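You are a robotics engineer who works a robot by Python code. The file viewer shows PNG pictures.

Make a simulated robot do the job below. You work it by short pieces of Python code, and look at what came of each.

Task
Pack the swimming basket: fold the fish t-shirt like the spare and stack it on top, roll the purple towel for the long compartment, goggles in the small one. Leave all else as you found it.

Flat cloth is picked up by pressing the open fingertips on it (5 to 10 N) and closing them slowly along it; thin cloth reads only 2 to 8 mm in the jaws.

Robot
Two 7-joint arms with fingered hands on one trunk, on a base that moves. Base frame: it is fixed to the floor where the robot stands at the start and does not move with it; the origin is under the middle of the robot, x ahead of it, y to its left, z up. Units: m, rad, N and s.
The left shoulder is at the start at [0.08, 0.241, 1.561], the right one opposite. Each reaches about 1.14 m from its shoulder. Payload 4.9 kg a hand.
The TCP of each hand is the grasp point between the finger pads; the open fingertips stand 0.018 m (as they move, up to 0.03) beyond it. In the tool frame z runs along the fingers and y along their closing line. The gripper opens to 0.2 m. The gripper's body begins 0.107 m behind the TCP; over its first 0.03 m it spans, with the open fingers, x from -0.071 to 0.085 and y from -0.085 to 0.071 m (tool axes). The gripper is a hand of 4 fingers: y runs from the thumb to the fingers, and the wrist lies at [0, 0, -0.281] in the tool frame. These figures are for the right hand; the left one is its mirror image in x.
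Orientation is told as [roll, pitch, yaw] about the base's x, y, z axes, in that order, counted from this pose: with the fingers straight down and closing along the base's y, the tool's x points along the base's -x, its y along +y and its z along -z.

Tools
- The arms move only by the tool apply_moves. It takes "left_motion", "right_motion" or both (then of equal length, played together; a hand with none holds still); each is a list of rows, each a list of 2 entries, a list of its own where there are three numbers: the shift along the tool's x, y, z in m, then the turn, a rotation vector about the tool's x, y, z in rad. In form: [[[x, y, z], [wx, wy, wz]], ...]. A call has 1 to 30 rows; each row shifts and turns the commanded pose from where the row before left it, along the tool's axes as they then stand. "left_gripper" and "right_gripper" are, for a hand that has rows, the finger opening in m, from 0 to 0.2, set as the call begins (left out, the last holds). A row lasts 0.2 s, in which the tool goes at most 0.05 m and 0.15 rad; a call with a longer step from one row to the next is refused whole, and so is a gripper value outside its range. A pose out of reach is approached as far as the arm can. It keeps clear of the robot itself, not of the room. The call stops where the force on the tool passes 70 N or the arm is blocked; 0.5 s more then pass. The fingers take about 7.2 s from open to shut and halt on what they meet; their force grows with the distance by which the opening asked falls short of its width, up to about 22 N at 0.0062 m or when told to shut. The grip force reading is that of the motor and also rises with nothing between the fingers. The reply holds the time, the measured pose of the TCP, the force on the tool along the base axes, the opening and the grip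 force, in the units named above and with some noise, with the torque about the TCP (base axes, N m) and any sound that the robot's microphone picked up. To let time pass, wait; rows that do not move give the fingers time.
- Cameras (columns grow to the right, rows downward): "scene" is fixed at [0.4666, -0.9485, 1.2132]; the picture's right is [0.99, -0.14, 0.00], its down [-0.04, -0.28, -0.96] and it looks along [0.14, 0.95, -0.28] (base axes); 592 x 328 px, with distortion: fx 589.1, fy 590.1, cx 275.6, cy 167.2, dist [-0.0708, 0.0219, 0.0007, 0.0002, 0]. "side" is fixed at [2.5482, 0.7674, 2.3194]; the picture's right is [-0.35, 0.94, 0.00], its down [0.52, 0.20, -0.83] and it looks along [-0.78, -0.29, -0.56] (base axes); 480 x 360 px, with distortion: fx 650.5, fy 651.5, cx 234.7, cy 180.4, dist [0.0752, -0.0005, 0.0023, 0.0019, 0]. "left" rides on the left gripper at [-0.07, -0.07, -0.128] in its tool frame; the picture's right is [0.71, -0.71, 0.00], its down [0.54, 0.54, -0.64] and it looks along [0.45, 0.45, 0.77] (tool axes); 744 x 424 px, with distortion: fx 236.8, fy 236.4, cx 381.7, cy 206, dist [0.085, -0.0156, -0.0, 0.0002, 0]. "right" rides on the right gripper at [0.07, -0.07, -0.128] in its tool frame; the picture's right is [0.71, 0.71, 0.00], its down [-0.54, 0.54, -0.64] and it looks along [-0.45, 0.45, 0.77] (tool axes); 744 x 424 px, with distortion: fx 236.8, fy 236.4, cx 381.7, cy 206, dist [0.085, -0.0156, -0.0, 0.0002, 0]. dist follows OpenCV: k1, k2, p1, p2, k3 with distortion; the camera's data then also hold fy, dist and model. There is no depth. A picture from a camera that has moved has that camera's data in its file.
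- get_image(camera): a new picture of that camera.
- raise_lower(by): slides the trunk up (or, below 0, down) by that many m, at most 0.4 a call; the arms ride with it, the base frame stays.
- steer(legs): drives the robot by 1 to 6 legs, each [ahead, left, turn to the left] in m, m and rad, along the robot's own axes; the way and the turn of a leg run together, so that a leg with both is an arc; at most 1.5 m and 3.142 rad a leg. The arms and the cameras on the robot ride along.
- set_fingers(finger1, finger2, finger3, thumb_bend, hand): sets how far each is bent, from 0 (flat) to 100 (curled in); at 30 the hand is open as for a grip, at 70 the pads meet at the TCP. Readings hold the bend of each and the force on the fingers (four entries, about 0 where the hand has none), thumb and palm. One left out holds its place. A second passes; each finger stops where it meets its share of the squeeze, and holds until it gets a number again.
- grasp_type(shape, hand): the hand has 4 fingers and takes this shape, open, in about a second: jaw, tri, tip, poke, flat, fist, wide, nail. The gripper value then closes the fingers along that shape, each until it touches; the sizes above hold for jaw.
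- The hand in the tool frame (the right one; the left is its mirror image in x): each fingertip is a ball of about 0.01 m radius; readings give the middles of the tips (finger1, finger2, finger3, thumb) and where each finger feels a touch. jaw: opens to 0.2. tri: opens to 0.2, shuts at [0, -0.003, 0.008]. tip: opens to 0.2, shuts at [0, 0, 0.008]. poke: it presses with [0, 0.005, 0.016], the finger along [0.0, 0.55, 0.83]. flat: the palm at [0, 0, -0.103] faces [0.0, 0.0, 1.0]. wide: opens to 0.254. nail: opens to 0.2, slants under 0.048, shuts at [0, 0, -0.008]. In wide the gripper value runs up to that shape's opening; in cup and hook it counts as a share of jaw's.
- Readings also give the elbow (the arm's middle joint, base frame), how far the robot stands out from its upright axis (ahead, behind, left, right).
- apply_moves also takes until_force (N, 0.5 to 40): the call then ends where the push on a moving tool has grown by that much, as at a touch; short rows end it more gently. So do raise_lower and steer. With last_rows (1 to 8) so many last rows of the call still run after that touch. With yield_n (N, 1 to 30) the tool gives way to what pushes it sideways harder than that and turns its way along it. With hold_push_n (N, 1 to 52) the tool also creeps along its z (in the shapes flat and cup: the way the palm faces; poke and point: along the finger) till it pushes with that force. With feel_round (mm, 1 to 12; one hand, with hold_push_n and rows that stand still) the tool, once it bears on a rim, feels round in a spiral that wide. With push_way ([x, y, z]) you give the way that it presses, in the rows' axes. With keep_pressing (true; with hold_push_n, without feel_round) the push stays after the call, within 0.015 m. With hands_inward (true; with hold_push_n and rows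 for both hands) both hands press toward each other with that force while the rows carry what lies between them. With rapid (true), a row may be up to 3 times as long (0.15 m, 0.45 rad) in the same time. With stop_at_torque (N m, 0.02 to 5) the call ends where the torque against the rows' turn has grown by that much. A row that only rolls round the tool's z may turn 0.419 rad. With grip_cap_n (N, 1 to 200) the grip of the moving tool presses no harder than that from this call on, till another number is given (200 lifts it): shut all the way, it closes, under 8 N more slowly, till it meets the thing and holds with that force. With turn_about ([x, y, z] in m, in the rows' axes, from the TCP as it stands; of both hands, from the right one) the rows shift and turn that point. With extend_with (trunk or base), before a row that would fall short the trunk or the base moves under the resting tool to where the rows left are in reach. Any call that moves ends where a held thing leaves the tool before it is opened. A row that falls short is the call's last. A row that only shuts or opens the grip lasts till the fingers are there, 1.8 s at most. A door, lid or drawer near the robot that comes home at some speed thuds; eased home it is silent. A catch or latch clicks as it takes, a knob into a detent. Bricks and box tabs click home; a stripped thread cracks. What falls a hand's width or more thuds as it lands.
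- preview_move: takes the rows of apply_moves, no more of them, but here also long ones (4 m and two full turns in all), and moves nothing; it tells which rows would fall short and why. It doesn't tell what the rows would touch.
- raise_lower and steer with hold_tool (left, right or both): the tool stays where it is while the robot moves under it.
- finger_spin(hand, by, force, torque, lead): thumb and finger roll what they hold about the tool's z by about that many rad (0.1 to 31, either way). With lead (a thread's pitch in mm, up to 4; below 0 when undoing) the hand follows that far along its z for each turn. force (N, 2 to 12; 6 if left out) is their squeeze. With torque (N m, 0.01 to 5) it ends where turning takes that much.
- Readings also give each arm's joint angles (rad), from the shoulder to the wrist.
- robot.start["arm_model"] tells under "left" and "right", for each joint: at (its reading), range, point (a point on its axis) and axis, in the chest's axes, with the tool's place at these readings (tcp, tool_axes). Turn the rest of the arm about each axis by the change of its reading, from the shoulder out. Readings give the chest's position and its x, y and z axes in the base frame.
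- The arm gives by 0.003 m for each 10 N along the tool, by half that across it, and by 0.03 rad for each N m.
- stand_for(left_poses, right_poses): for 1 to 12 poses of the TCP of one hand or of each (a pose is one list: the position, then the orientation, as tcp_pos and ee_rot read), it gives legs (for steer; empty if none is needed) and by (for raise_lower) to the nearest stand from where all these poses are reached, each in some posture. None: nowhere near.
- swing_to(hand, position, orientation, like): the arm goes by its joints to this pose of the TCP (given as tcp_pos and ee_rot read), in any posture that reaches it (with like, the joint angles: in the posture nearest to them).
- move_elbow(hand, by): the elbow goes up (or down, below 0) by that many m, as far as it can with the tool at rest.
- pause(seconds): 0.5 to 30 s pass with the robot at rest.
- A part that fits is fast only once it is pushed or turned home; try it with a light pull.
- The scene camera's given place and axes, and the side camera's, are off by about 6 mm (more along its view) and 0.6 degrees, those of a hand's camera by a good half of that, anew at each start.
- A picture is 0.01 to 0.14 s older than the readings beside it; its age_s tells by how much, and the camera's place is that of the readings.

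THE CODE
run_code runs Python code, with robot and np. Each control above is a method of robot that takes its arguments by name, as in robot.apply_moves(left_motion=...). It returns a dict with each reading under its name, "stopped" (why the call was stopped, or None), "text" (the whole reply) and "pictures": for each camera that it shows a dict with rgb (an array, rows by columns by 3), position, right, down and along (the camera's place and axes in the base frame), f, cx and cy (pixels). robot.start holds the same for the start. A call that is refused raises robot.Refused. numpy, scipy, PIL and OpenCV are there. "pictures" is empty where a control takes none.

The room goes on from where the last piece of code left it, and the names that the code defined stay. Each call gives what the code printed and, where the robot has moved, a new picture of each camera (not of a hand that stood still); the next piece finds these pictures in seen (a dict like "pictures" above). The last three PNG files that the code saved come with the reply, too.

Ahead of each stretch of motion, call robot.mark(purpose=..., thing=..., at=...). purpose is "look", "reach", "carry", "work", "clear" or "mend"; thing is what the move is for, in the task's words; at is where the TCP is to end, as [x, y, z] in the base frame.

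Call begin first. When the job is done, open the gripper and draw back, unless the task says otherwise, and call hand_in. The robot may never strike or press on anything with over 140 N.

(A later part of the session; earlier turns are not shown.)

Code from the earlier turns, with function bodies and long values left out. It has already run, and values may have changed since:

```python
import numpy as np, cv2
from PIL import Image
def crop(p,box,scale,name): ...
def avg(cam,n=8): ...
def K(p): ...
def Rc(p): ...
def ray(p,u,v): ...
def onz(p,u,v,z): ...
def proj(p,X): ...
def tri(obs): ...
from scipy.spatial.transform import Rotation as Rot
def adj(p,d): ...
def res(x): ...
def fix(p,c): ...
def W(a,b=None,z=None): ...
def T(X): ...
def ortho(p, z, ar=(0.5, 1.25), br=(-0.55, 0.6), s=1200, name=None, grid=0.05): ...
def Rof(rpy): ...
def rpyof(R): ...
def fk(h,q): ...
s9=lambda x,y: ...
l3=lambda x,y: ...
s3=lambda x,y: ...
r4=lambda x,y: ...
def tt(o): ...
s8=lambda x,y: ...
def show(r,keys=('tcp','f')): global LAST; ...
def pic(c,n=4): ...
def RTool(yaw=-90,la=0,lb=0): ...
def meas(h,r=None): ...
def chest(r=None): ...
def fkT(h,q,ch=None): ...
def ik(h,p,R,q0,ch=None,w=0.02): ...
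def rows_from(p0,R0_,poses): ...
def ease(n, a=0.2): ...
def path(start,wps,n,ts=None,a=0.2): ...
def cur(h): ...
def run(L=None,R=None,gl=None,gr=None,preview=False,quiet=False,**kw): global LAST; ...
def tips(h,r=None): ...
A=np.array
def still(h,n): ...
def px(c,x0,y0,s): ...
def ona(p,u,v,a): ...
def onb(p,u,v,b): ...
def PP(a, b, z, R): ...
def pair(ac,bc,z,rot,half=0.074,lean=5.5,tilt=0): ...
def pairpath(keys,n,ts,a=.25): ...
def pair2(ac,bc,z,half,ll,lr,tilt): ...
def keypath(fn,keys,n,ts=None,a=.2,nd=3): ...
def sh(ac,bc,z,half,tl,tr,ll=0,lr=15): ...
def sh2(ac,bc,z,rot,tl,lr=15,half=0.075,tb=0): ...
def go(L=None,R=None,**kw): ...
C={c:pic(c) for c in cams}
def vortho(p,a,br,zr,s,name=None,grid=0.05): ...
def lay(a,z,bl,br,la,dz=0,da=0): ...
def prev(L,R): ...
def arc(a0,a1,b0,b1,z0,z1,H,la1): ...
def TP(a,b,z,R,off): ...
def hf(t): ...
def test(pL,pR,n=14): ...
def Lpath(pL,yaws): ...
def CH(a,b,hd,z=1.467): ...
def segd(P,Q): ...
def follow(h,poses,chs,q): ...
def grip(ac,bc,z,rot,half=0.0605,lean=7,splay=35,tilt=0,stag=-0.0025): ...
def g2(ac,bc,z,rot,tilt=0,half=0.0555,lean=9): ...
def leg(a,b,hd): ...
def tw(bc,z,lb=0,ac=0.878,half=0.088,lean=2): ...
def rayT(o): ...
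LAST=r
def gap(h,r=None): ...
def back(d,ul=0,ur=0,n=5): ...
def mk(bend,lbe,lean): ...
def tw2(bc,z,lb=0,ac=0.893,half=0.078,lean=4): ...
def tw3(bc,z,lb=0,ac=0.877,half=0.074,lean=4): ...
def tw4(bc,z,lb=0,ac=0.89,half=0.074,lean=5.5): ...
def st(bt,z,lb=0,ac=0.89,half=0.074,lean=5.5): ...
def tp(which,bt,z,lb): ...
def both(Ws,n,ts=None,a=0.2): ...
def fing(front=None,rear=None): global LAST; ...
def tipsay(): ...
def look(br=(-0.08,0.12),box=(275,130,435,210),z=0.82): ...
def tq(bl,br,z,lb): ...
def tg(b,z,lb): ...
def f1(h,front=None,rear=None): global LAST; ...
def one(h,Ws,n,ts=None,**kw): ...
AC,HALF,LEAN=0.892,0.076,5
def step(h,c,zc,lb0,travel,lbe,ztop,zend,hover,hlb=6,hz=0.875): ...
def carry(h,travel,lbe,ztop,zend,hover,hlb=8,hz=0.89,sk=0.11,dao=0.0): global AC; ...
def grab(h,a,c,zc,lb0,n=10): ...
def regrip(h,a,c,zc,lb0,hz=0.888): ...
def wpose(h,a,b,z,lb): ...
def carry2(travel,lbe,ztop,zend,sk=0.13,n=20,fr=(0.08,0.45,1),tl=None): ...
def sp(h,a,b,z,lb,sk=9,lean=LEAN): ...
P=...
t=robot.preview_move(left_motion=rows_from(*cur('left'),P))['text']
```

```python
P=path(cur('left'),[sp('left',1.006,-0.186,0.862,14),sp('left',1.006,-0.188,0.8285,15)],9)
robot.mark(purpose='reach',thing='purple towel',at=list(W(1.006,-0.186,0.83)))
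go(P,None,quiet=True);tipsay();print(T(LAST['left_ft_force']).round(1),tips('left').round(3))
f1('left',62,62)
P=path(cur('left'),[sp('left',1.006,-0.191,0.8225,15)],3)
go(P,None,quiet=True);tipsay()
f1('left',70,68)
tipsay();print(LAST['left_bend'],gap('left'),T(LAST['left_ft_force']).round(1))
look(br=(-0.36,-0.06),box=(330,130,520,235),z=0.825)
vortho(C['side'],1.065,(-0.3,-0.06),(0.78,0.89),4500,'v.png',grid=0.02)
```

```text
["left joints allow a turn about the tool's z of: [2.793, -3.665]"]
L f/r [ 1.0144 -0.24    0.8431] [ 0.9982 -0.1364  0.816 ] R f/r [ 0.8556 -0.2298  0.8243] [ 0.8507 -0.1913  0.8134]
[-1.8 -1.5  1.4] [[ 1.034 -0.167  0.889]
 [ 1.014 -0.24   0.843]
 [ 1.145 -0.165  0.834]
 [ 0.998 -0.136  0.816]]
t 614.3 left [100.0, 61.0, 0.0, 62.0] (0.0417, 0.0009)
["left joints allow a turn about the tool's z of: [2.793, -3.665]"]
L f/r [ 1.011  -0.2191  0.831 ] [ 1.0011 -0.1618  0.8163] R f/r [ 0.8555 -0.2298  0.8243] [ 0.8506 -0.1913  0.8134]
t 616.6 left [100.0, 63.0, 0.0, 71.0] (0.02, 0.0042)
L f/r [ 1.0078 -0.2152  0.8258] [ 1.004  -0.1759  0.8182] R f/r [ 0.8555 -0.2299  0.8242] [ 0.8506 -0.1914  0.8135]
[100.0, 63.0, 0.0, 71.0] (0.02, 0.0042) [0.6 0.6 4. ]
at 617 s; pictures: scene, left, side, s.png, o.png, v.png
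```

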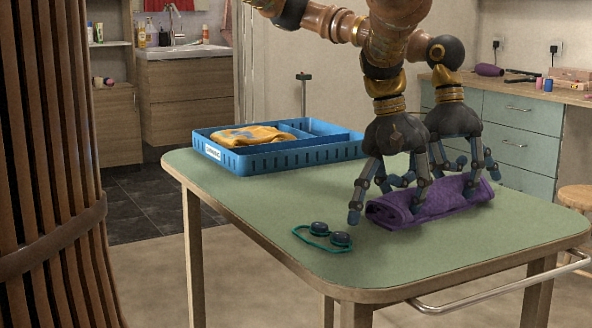

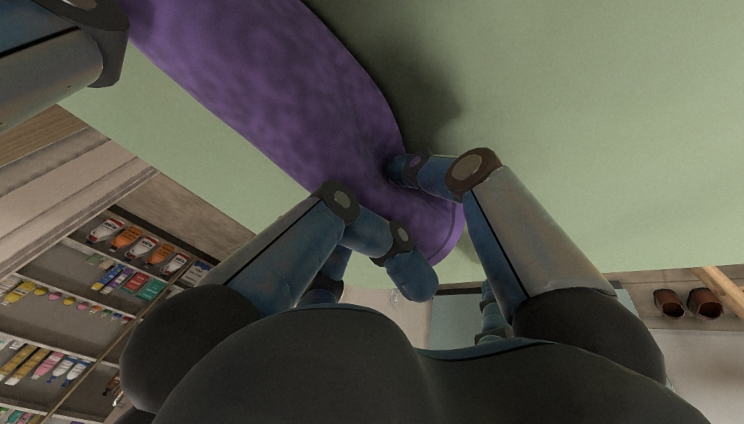

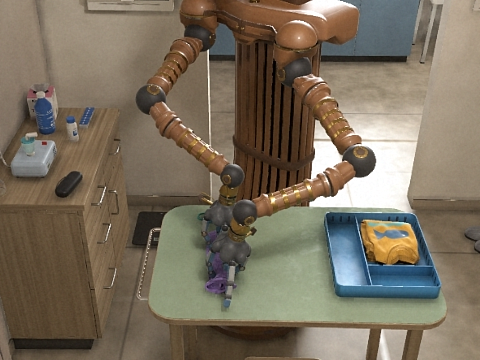

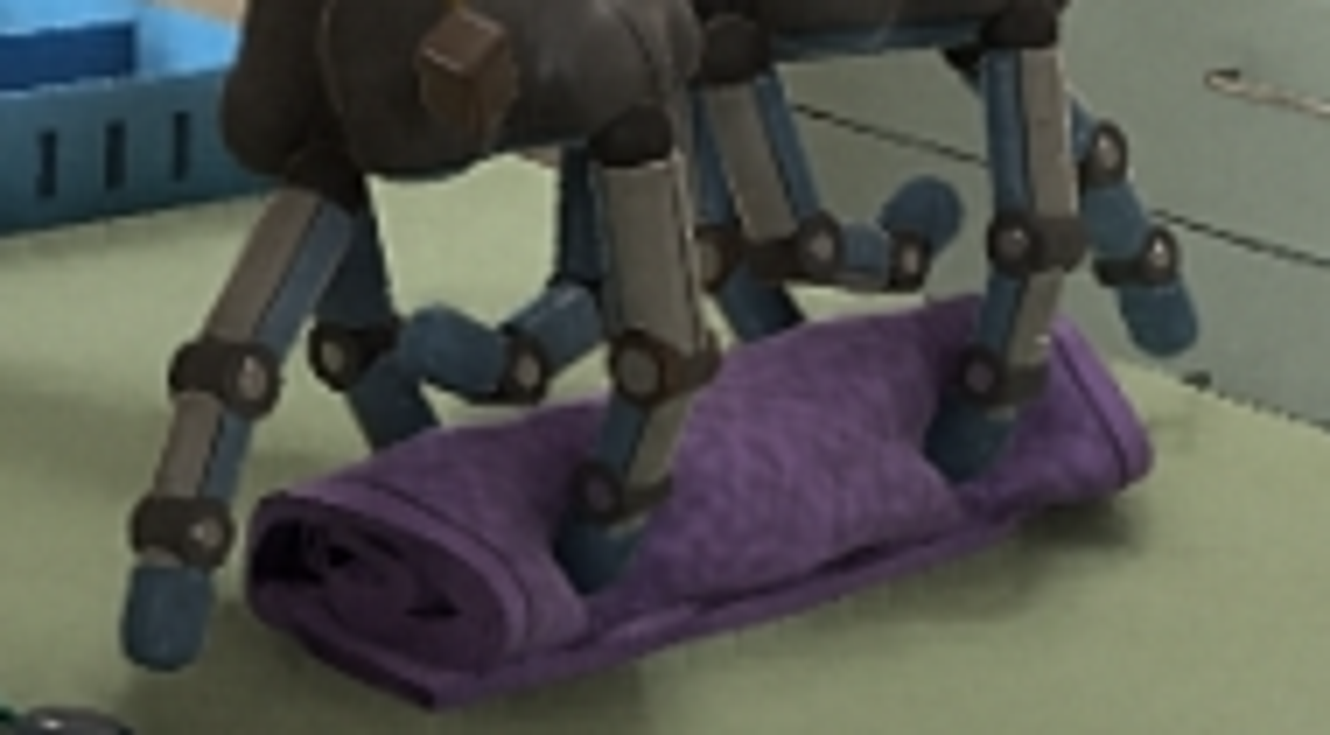

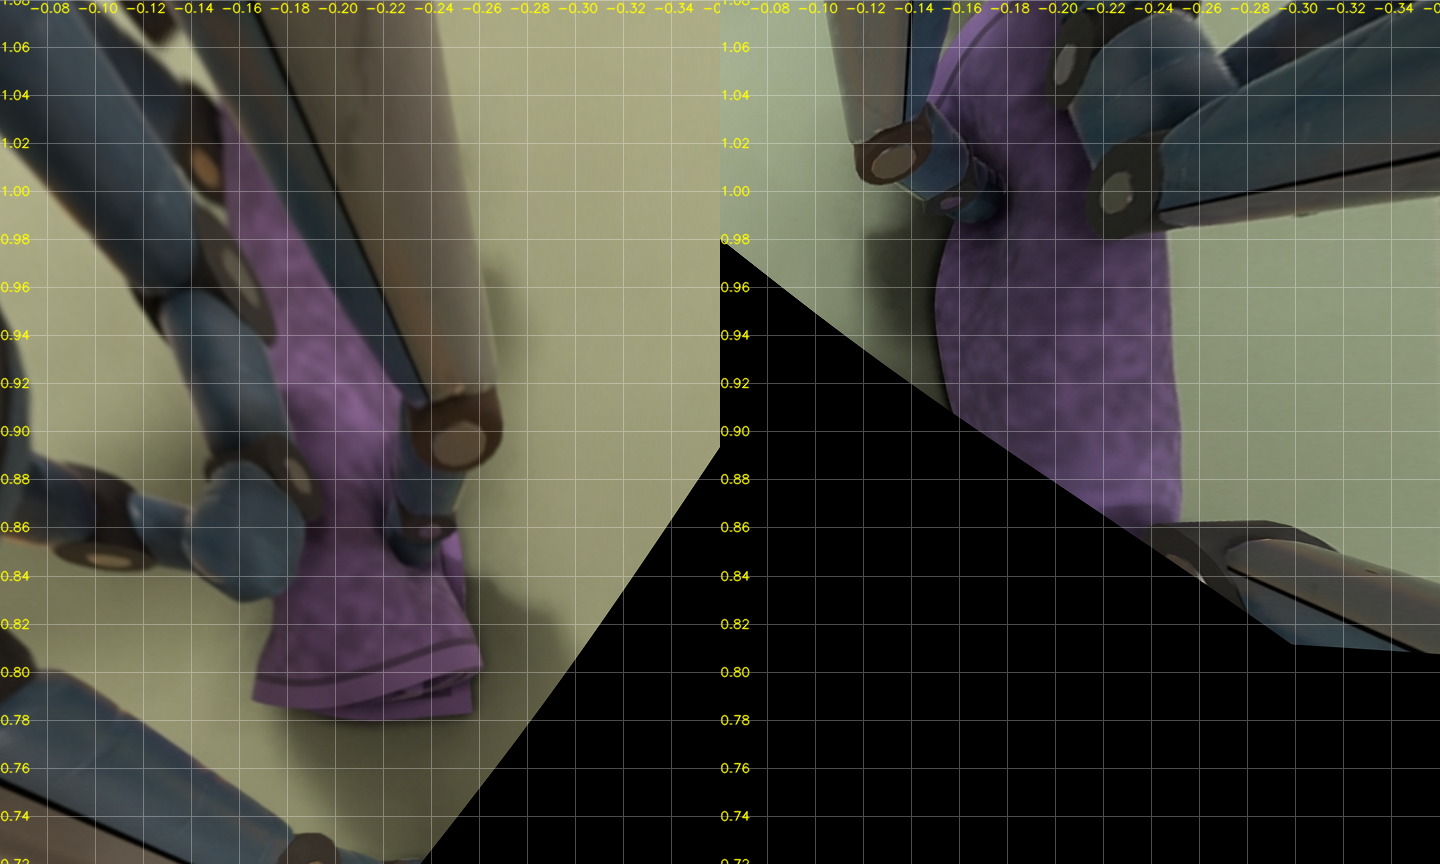

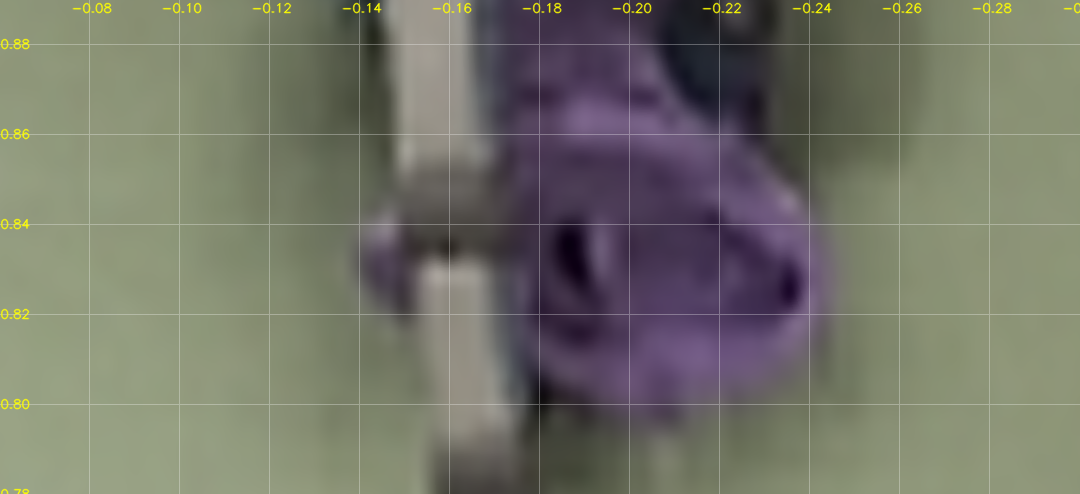

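```python
OFF={h:(A(LAST[h+'_fingertips'][1])+A(LAST[h+'_fingertips'][3]))/2*A([0,1,1]) for h in('left','right')}
def sg(h,a,b,z,lb,sk=0,lean=LEAN):
    Z=Rot.from_euler('z',sk,degrees=True).as_matrix();X=Rot.from_euler('x',-lb,degrees=True).as_matrix()
    return TP(a,b,z,Z@X@(RTool(180,lean) if h=='left' else RTool(0,-lean)),OFF[h])
def pair(ar,b,z,lb,sk=0,db=0.003): return sg('left',ar+0.153,b+db,z+0.001,lb,sk),sg('right',ar,b,z,lb,sk)
Wc=[pair(0.852,-0.197,0.858,8,8,0.014),pair(0.84,-0.09,0.895,2,4,0.009),pair(0.825,0.10,0.91,-6)]
Wd=[pair(0.823,0.187,0.912,-8),pair(0.823,0.236,0.885,-10),pair(0.823,0.248,0.86,-10),pair(0.823,0.251,0.838,-10)]
L,R=both(Wc+Wd,30);prev(L,R)
q=px('scene',330,130,7)
for n,(x,y),a in[('tip',(600,550),0.856),('dip',(595,490),0.843),('pip',(640,368),0.838),('base',(635,135),0.845)]:
    X=ona(*q(x,y),a);p,Rm=meas('right');print(n,X.round(3),(Rm.T@(X-p)).round(3))
print(LAST['right_fingertips'],LAST['left_fingertips'])
ortho(C['side'],0.853,(0.62,1.14),(0.12,0.58),1900,'o.png',grid=0.02)
```

```text
left_motion 30 max step 0.025 0.041
right_motion 30 max step 0.025 0.026
every row is in reach
left fingertips at the last pose, as now bent (base frame): [[0.872, 0.562, 0.904], [0.845, 0.54, 0.834], [0.973, 0.607, 0.849], [0.834, 0.577, 0.844]]
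right fingertips at the last pose, as now bent (base frame): [[0.565, 0.455, 0.846], [0.692, 0.525, 0.841], [0.671, 0.482, 0.902], [0.703, 0.487, 0.836]]
tip [ 0.856 -0.236  0.824] [ 0.    -0.023  0.011]
dip [ 0.843 -0.247  0.847] [ 0.013 -0.036 -0.011]
pip [ 0.838 -0.267  0.888] [ 0.018 -0.063 -0.047]
base [ 0.845 -0.252  0.946] [ 0.003 -0.061 -0.106]
[[0.1397, 0.0008, -0.0099], [-0.0014, 0.0234, 0.0126], [0.0256, -0.0003, -0.0575], [-0.0005, -0.0168, 0.0099]] [[0.0251, -0.0003, -0.057], [-0.0013, 0.0242, 0.0128], [0.1398, 0.0003, -0.0099], [0.0006, -0.0158, 0.0096]]
at 617 s; pictures: scene, side, o.png
```

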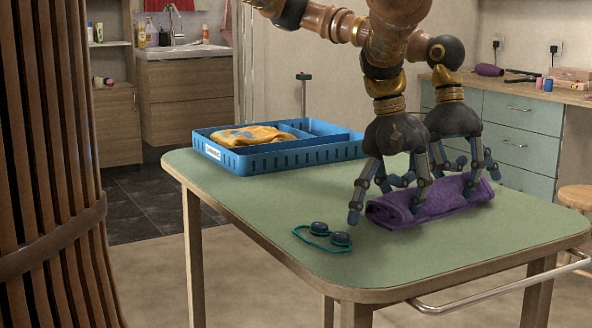

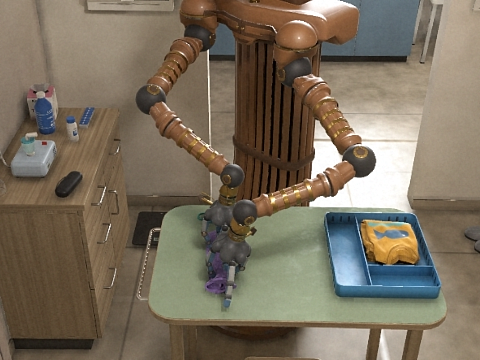

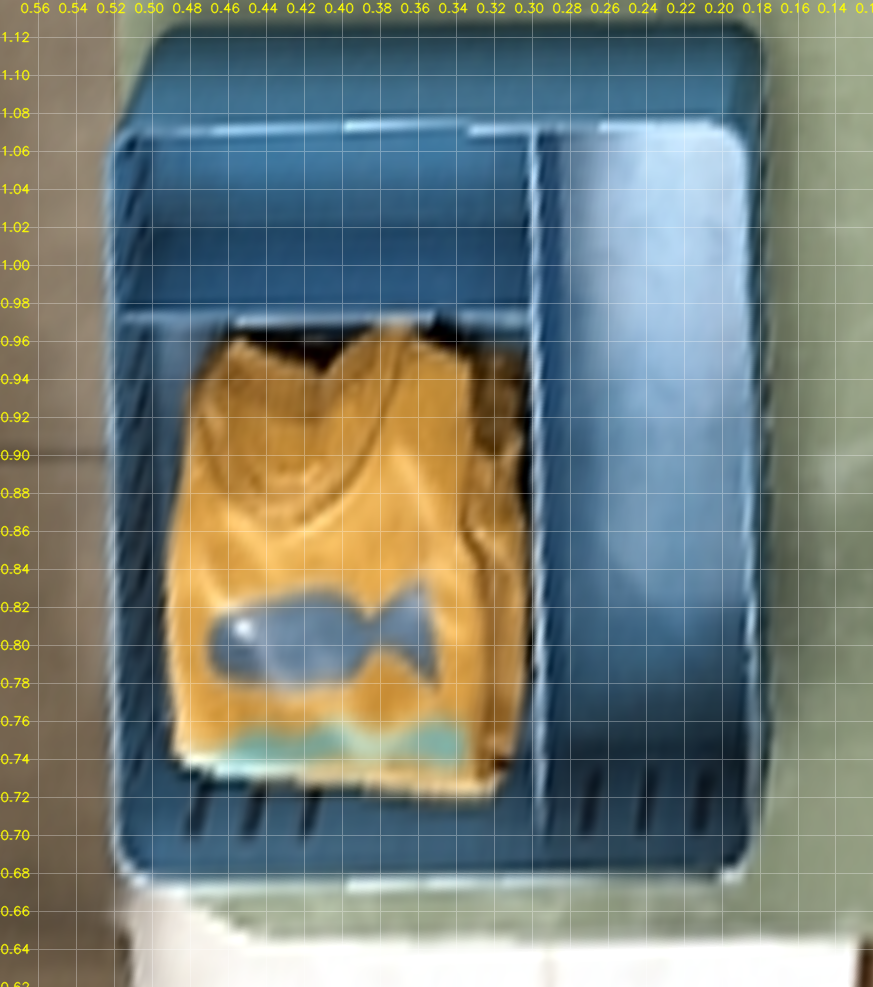

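```python
L,R=both(Wc,20,ts=[1,2.3,4.2])
robot.mark(purpose='carry',thing='purple towel',at=list(W(0.90,0.10,0.92)))
go(L,R);tipsay();print(gap('left'),gap('right'))
for c in ['scene','side','right','left']: C[c]=pic(c,5)
crop(C['scene'],(190,90,420,215),6,'s.png')
a=ortho(C['right'],0.853,(0.64,1.12),(0.0,0.36),1900,grid=0.02);b=ortho(C['left'],0.853,(0.64,1.12),(0.0,0.36),1900,grid=0.02)
Image.fromarray(np.hstack([a,b])).save('o.png')
crop(C['side'],(260,180,400,300),8,'v.png')
```

```text
t 621.1 stopped None
left T [0.9793 0.1062 0.9224] rpyT [  -5.9   -4.9 -179.4] F [-1.2 -1.6 -0.3] w 0.0593 gf 0.0 ff [0.1, 0.0, 0.0, 0.0, 0.0, 0.0]
right T [0.824  0.0962 0.9208] rpyT [ 6.1 -5.1 -0.7] F [ 0.3 -1.2  0.6] w 0.1265 gf 0.0 ff [0.1, 0.0, 0.1, 0.0, 0.0, 0.0]
["left joints allow a turn about the tool's z of: [2.443, -3.665]", "right joints allow a turn about the tool's z of: [3.491, -2.618]"]
L f/r [0.9785 0.0886 0.9081] [0.9785 0.1255 0.9147] R f/r [0.8243 0.0818 0.9099] [0.8246 0.1218 0.9099]
(0.0174, 0.0003) (0.0197, 0.0044)
at 621 s; pictures: scene, right, left, side, s.png, o.png, v.png
```

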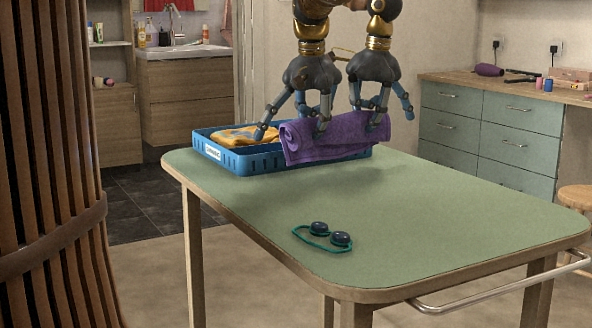

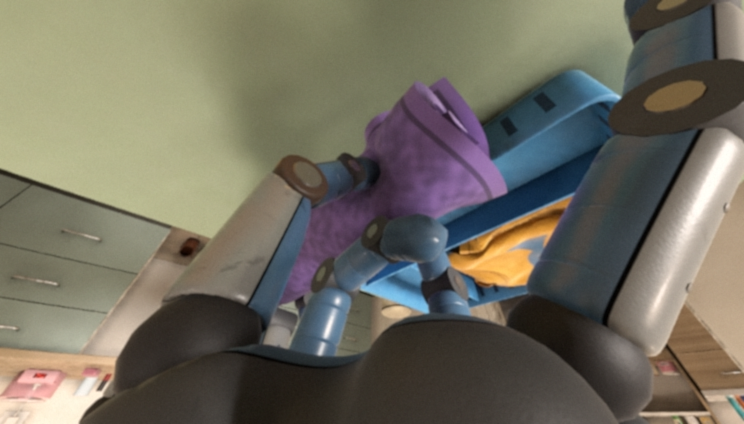

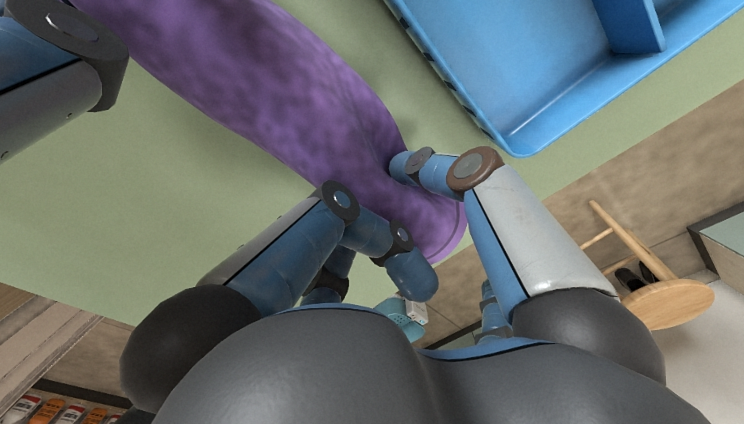

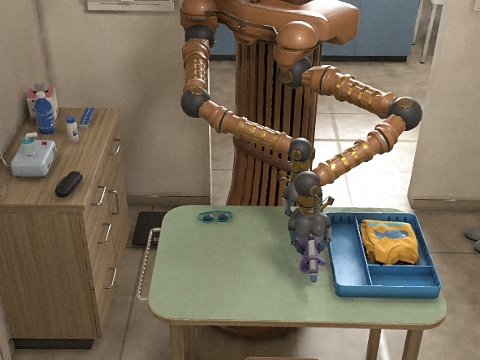

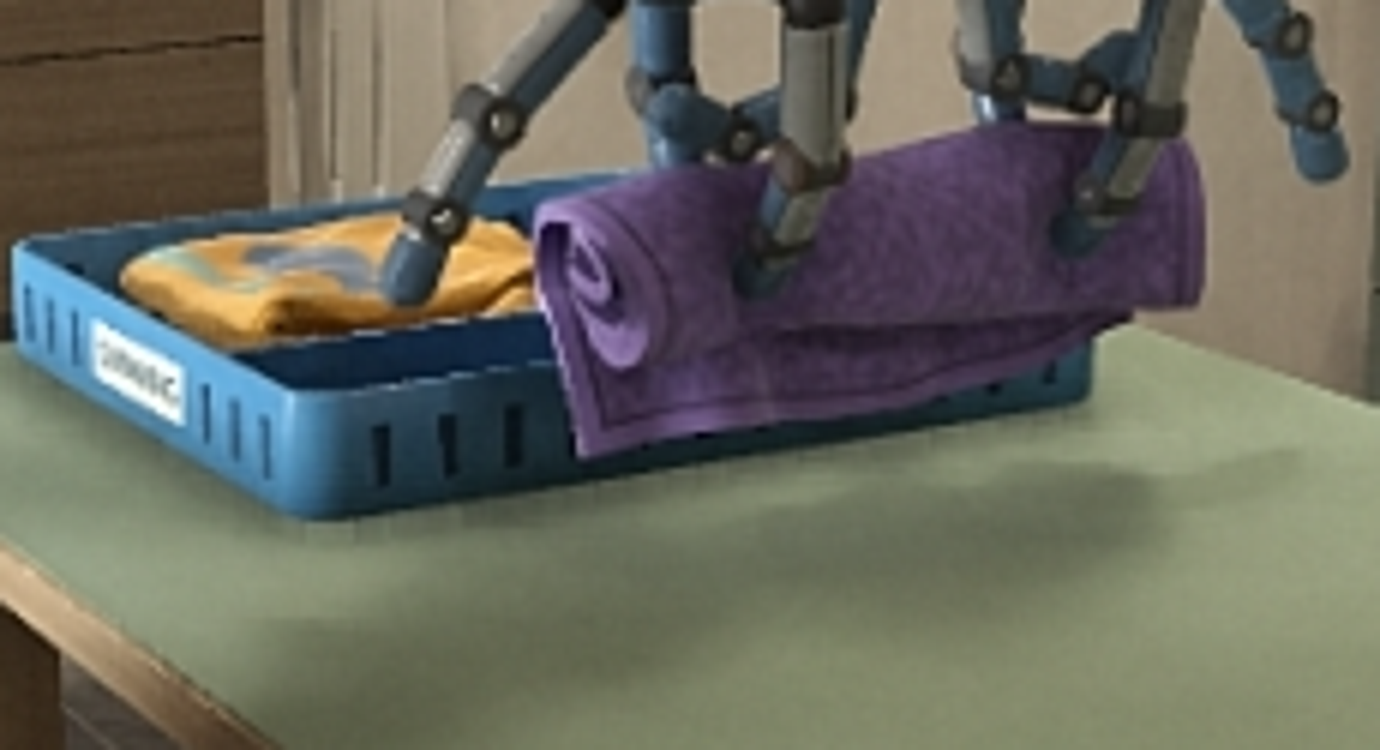

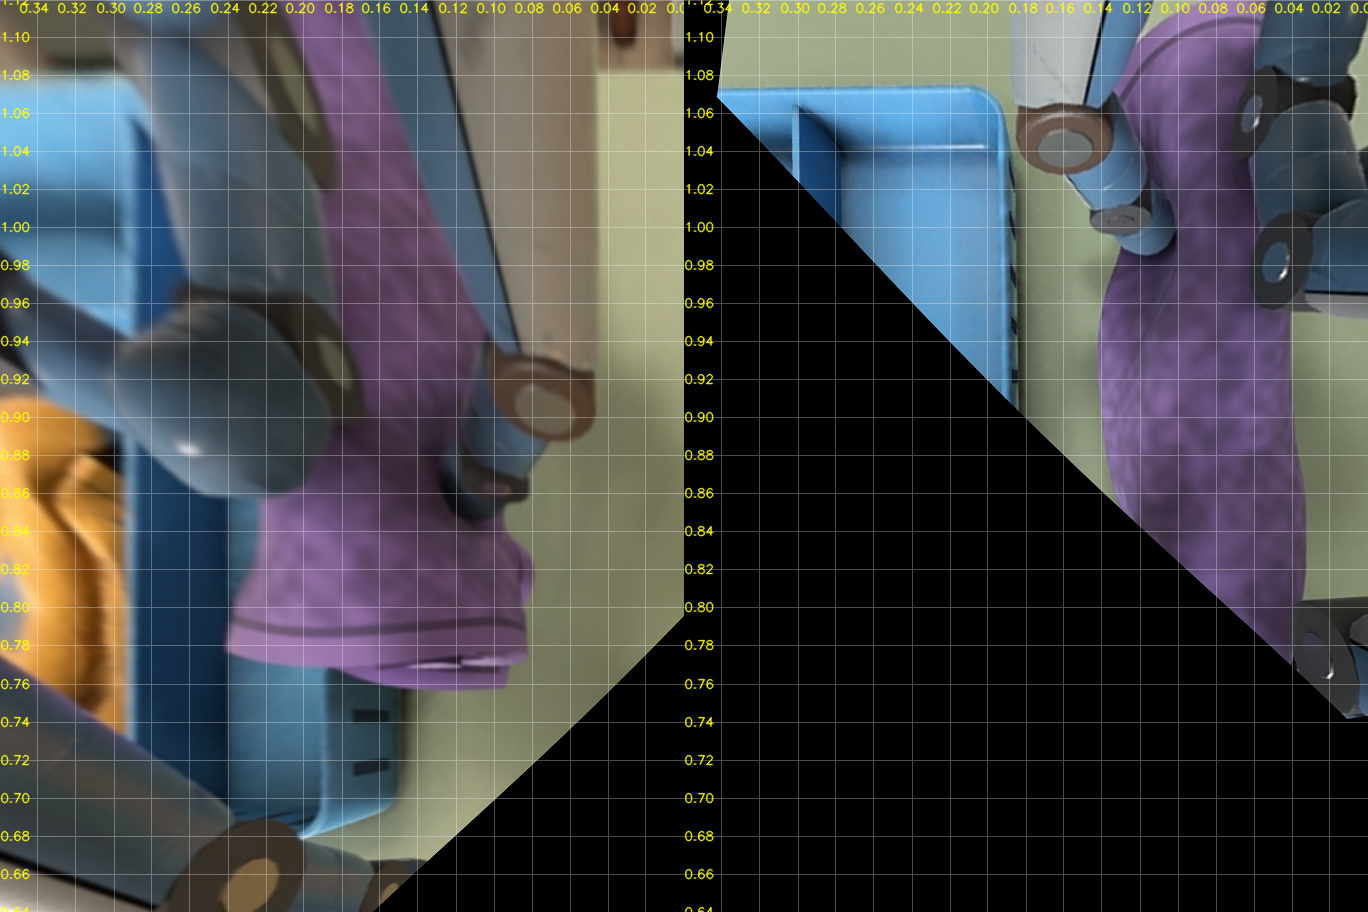

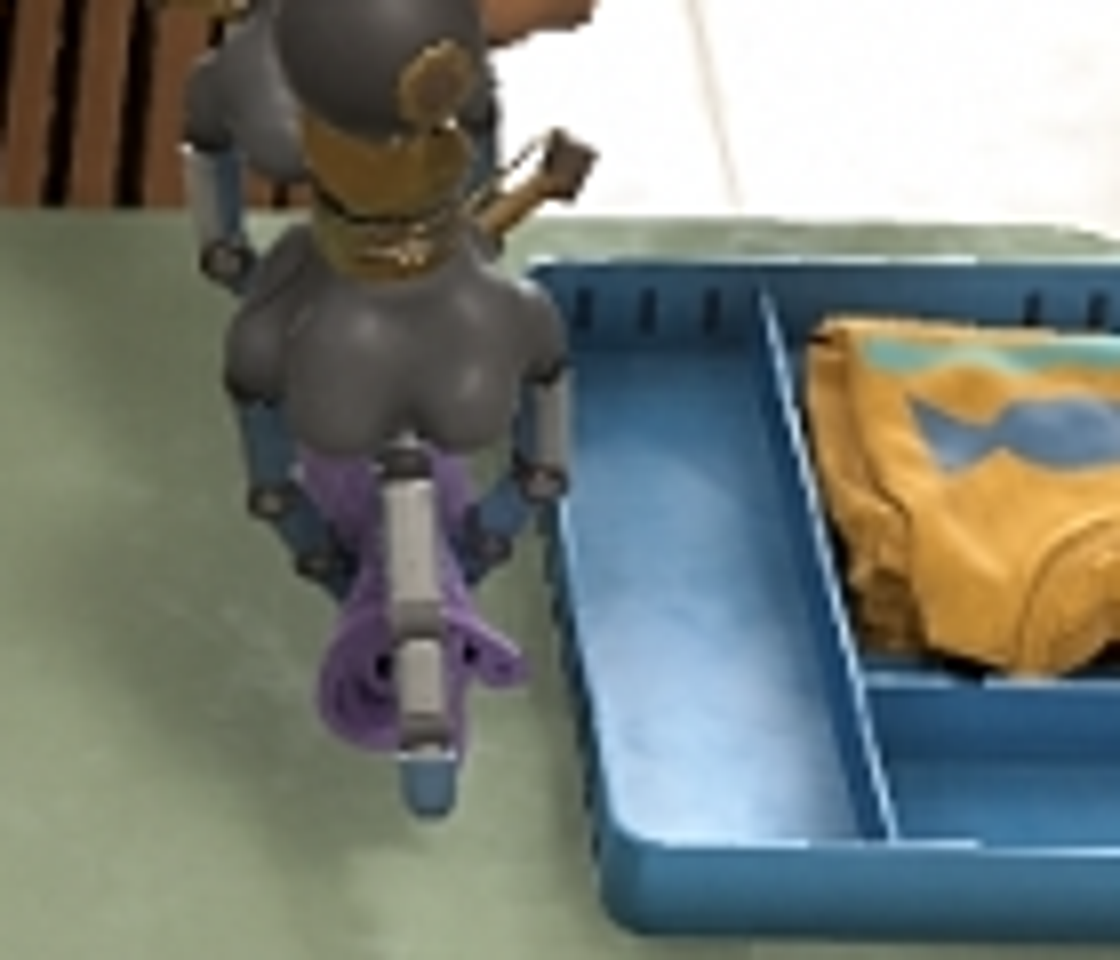

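```python
Wd=[pair(0.823,0.168,0.899,-8,0,0),pair(0.823,0.212,0.895,-8,0,-0.002),pair(0.823,0.238,0.877,-7,0,-0.002),pair(0.823,0.241,0.858,-6,0,-0.002),pair(0.823,0.249,0.842,-5,0,-0.002)]
L,R=both(Wd,20,ts=[1.3,2.3,3.2,3.9,4.6])
t=robot.preview_move(left_motion=rows_from(*cur('left'),L),right_motion=rows_from(*cur('right'),R))['text'];print(t)
if 'every row is in reach' in t:
    robot.mark(purpose='carry',thing='purple towel',at=list(W(0.90,0.247,0.853)))
    LAST=robot.set_fingers(hand='right',finger1=25);print(LAST['right_bend'],gap('right'),tips('right').round(3))
    if tips('right')[0][0]>0.695 and gap('right')[0]<0.024:
        go(L,R);tipsay();print(gap('left'),gap('right'),tips('right')[0].round(3),tips('left')[2].round(3))
    for c in ['scene','side','right','left']: C[c]=pic(c,5)
    crop(C['scene'],(170,90,400,200),6,'s.png')
    a=ortho(C['right'],0.845,(0.64,1.12),(0.08,0.44),1900,grid=0.02);b=ortho(C['left'],0.845,(0.64,1.12),(0.08,0.44),1900,grid=0.02)
    Image.fromarray(np.hstack([a,b])).save('o.png')
    crop(C['side'],(300,190,440,305),8,'v.png')
```

```text
every row is in reach
left fingertips at the last pose, as now bent (base frame): [[0.873, 0.561, 0.909], [0.847, 0.538, 0.841], [0.975, 0.601, 0.852], [0.835, 0.574, 0.846]]
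right fingertips at the last pose, as now bent (base frame): [[0.565, 0.455, 0.85], [0.69, 0.524, 0.842], [0.67, 0.485, 0.907], [0.703, 0.487, 0.843]]
[25.0, 62.0, 100.0, 69.0] (0.0198, 0.0045) [[0.708 0.098 0.907]
 [0.826 0.122 0.911]
 [0.794 0.09  0.975]
 [0.825 0.082 0.91 ]]
t 627.5 stopped None
left T [0.9772 0.2503 0.8542] rpyT [  -4.9   -4.8 -179.4] F [-0.9 -2.6 -1.3] w 0.0593 gf 0.1 ff [0.0, 0.0, 0.1, 0.0, 0.0, 0.1]
right T [0.8231 0.2458 0.8531] rpyT [ 5.  -4.8 -0.7] F [ 0.6  0.8 -0.4] w 0.1034 gf 0.0 ff [0.0, 0.0, 0.1, 0.0, 0.0, 0.0]
["left joints allow a turn about the tool's z of: [2.094, -3.84]", "right joints allow a turn about the tool's z of: [3.491, -2.269]"]
L f/r [0.9764 0.2324 0.8402] [0.9764 0.2694 0.8461] R f/r [0.8235 0.231  0.842 ] [0.8249 0.2712 0.8426]
(0.0174, 0.0003) (0.0201, 0.0044) [0.707 0.248 0.84 ] [1.117 0.251 0.852]
at 628 s; pictures: scene, right, left, side, s.png, o.png, v.png
```

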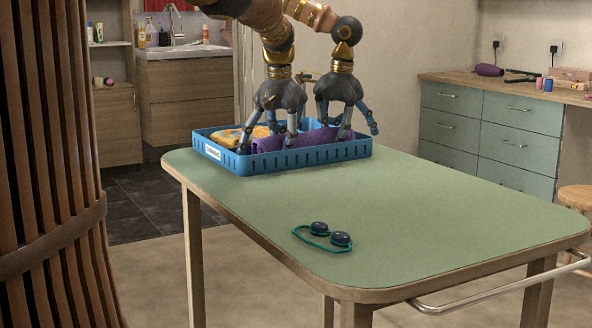

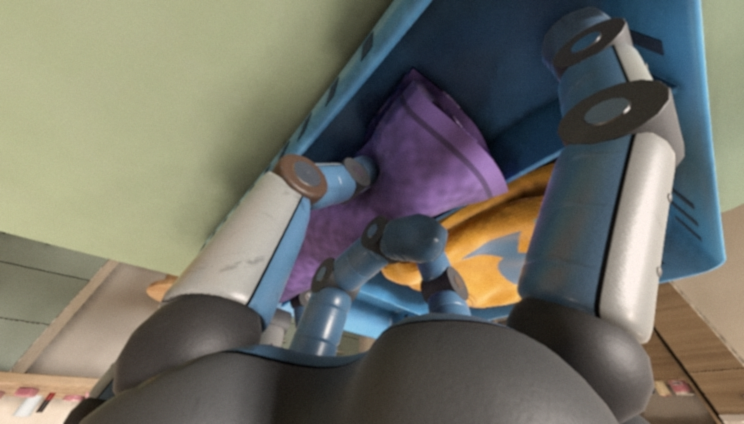

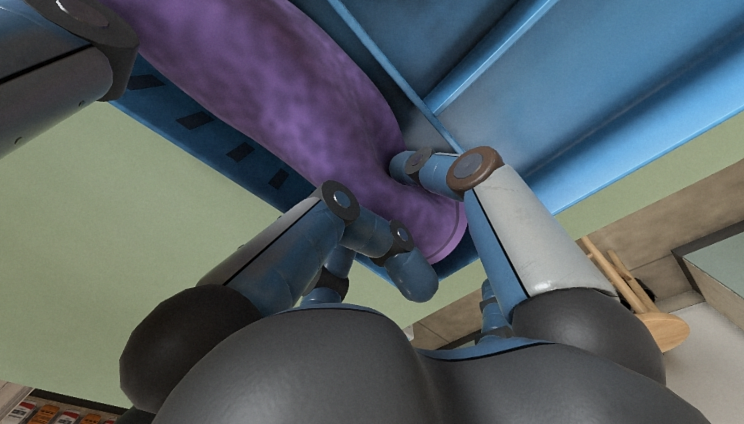

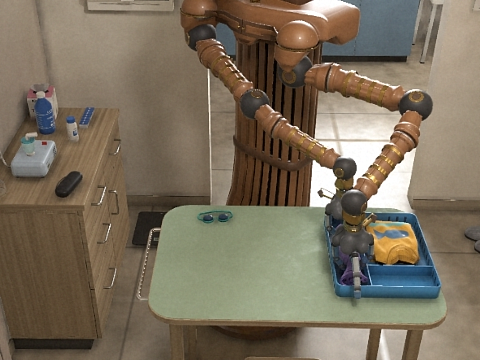

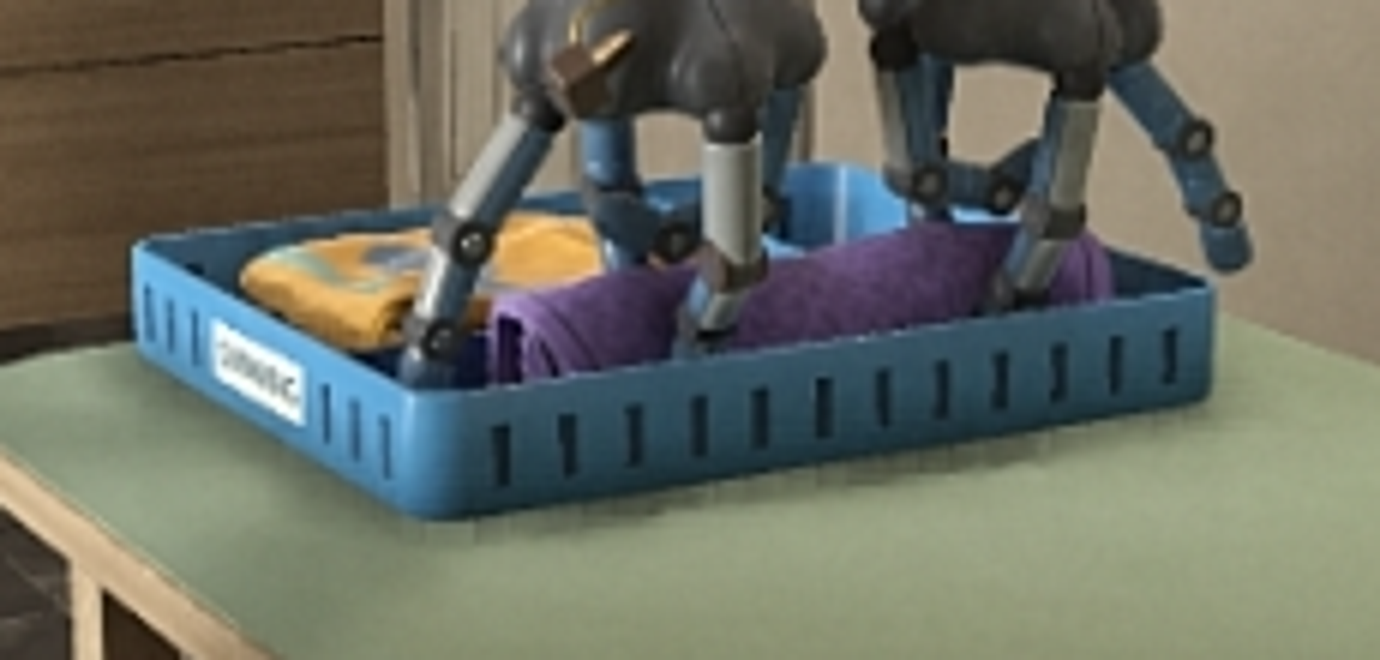

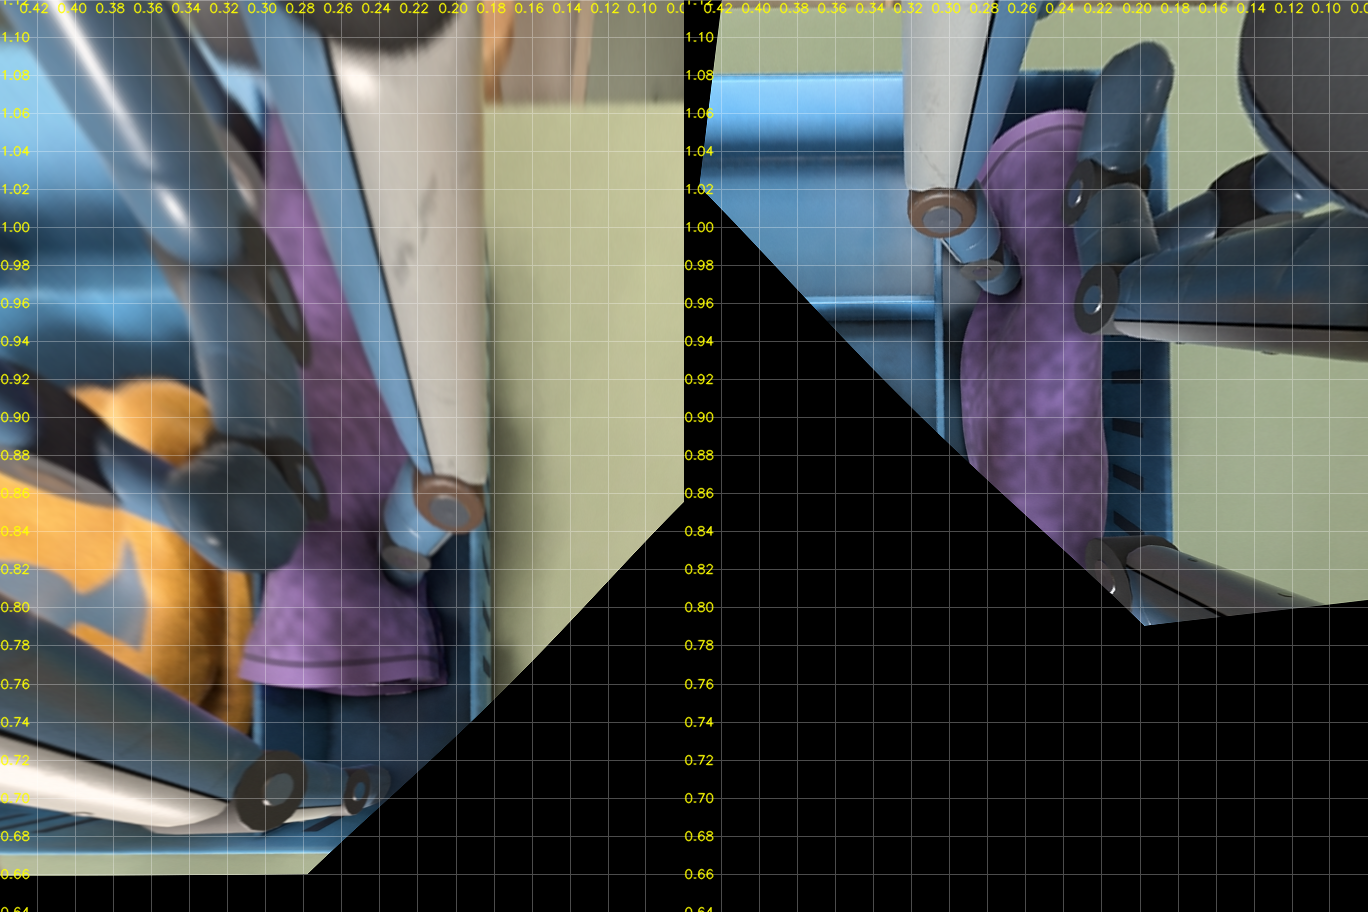

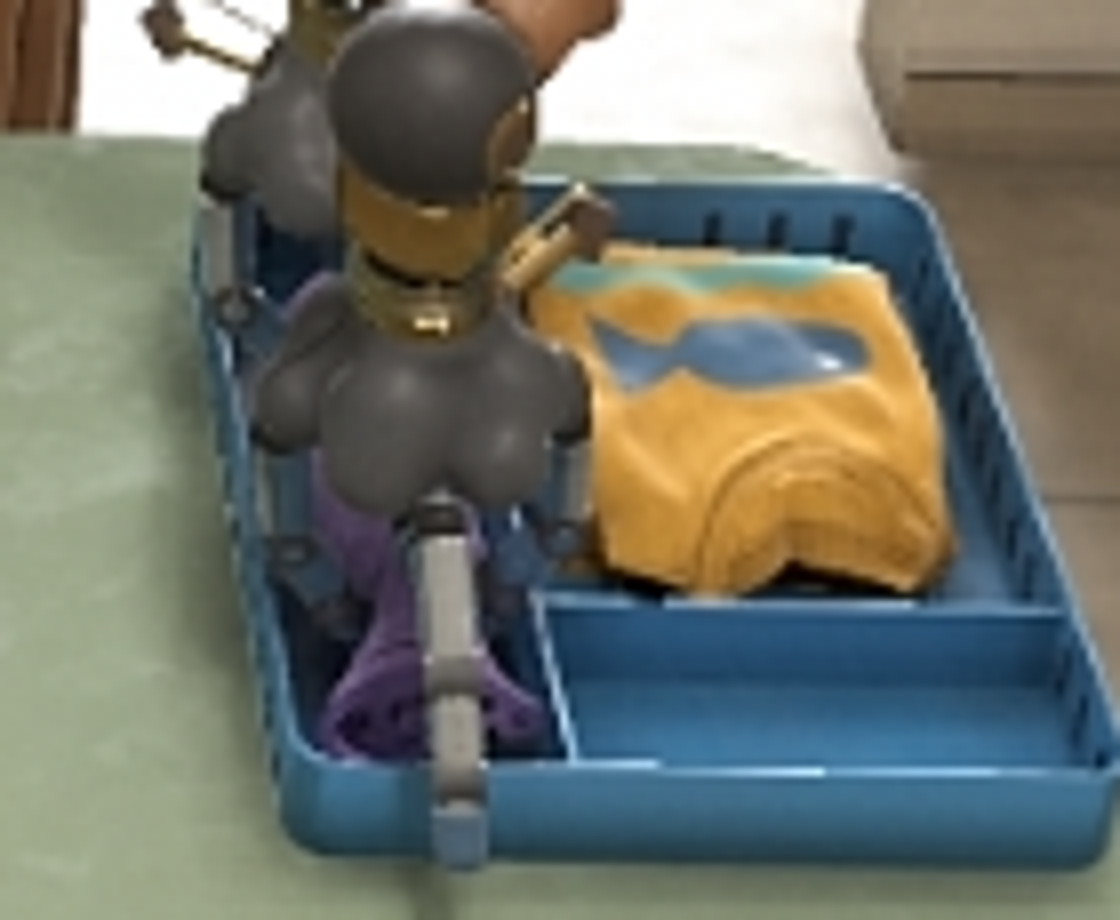

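```python
L,R=both([pair(0.823,0.251,0.868,-4,0,-0.002),pair(0.823,0.249,0.905,-5,0,-0.002),pair(0.822,0.225,0.955,-5,0,-0.002)],13,ts=[1.2,2.2,3.3])
t=robot.preview_move(left_motion=rows_from(*cur('left'),L),right_motion=rows_from(*cur('right'),R))['text'];print(t)
if 'every row is in reach' in t:
    robot.mark(purpose='clear',thing='purple towel',at=list(W(0.90,0.225,0.965)))
    fing(61,58);tipsay();print(T(LAST['left_ft_force']).round(1),T(LAST['right_ft_force']).round(1),LAST['left_finger_forces'] if 'left_finger_forces' in LAST else '')
    go(L,R);tipsay()
    for c in ['scene','side','right','left']: C[c]=pic(c,5)
    crop(C['scene'],(170,90,400,200),6,'s.png')
    a=ortho(C['right'],0.845,(0.64,1.12),(0.08,0.44),1900,grid=0.02);b=ortho(C['left'],0.845,(0.64,1.12),(0.08,0.44),1900,grid=0.02)
    Image.fromarray(np.hstack([a,b])).save('o.png')
    crop(C['side'],(300,190,440,305),8,'v.png')
```

```text
every row is in reach
left fingertips at the last pose, as now bent (base frame): [[0.88, 0.538, 1.022], [0.854, 0.515, 0.954], [0.982, 0.578, 0.965], [0.842, 0.551, 0.959]]
right fingertips at the last pose, as now bent (base frame): [[0.594, 0.44, 0.951], [0.697, 0.501, 0.955], [0.677, 0.462, 1.02], [0.71, 0.463, 0.954]]
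t 630.1 [100.0, 61.0, 0.0, 57.0] [25.0, 57.0, 100.0, 61.0] (0.051, -0.0039) (0.0508, 0.0035)
L f/r [0.9761 0.2207 0.8445] [0.9765 0.2914 0.8506] R f/r [0.8234 0.2144 0.8418] [0.8236 0.2852 0.8453]
[-0.6  1.5  1.7] [ 0.3 -2.   0.9] 
t 631.3 stopped stopped in row 4 (right hand): the held thing left the tool; the commanded pose is now the measured one
left T [0.9765 0.2533 0.8696] rpyT [  -4.6   -4.9 -179.5] F [ 1.  -1.5 -1.1] w 0.0642 gf 0.0 ff [0.1, 0.0, 0.0, 0.1, 0.1, 0.0]
right T [0.8229 0.2484 0.8684] rpyT [ 4.2 -5.  -0.7] F [-0.7 -0.4 -0.7] w 0.1068 gf 0.1 ff [0.0, 0.1, 0.0, 0.0, 0.1, 0.0]
["left joints allow a turn about the tool's z of: [2.094, -3.84]", "right joints allow a turn about the tool's z of: [3.491, -2.269]", 'stopped in row 4 (right hand): the held thing left the tool; the commanded pose is now the measured one']
t 634.2 stopped None
left T [0.9761 0.2258 0.9678] rpyT [  -5.2   -4.8 -179.5] F [ 0.8 -0.6 -0.4] w 0.0673 gf 0.0 ff [0.0, 0.1, 0.0, 0.0, 0.0, 0.0]
right T [0.8208 0.2199 0.9661] rpyT [ 5.2 -5.  -0.4] F [-0.4 -0.1  0.5] w 0.1068 gf 0.0 ff [0.1, 0.0, 0.0, 0.0, 0.0, 0.0]
["left joints allow a turn about the tool's z of: [2.094, -3.84]", "right joints allow a turn about the tool's z of: [3.491, -2.443]"]
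L f/r [0.9753 0.1944 0.9566] [0.9753 0.2682 0.9639] R f/r [0.8215 0.1889 0.9548] [0.8208 0.2624 0.962 ]
at 634 s; pictures: scene, right, left, side, s.png, o.png, v.png
```

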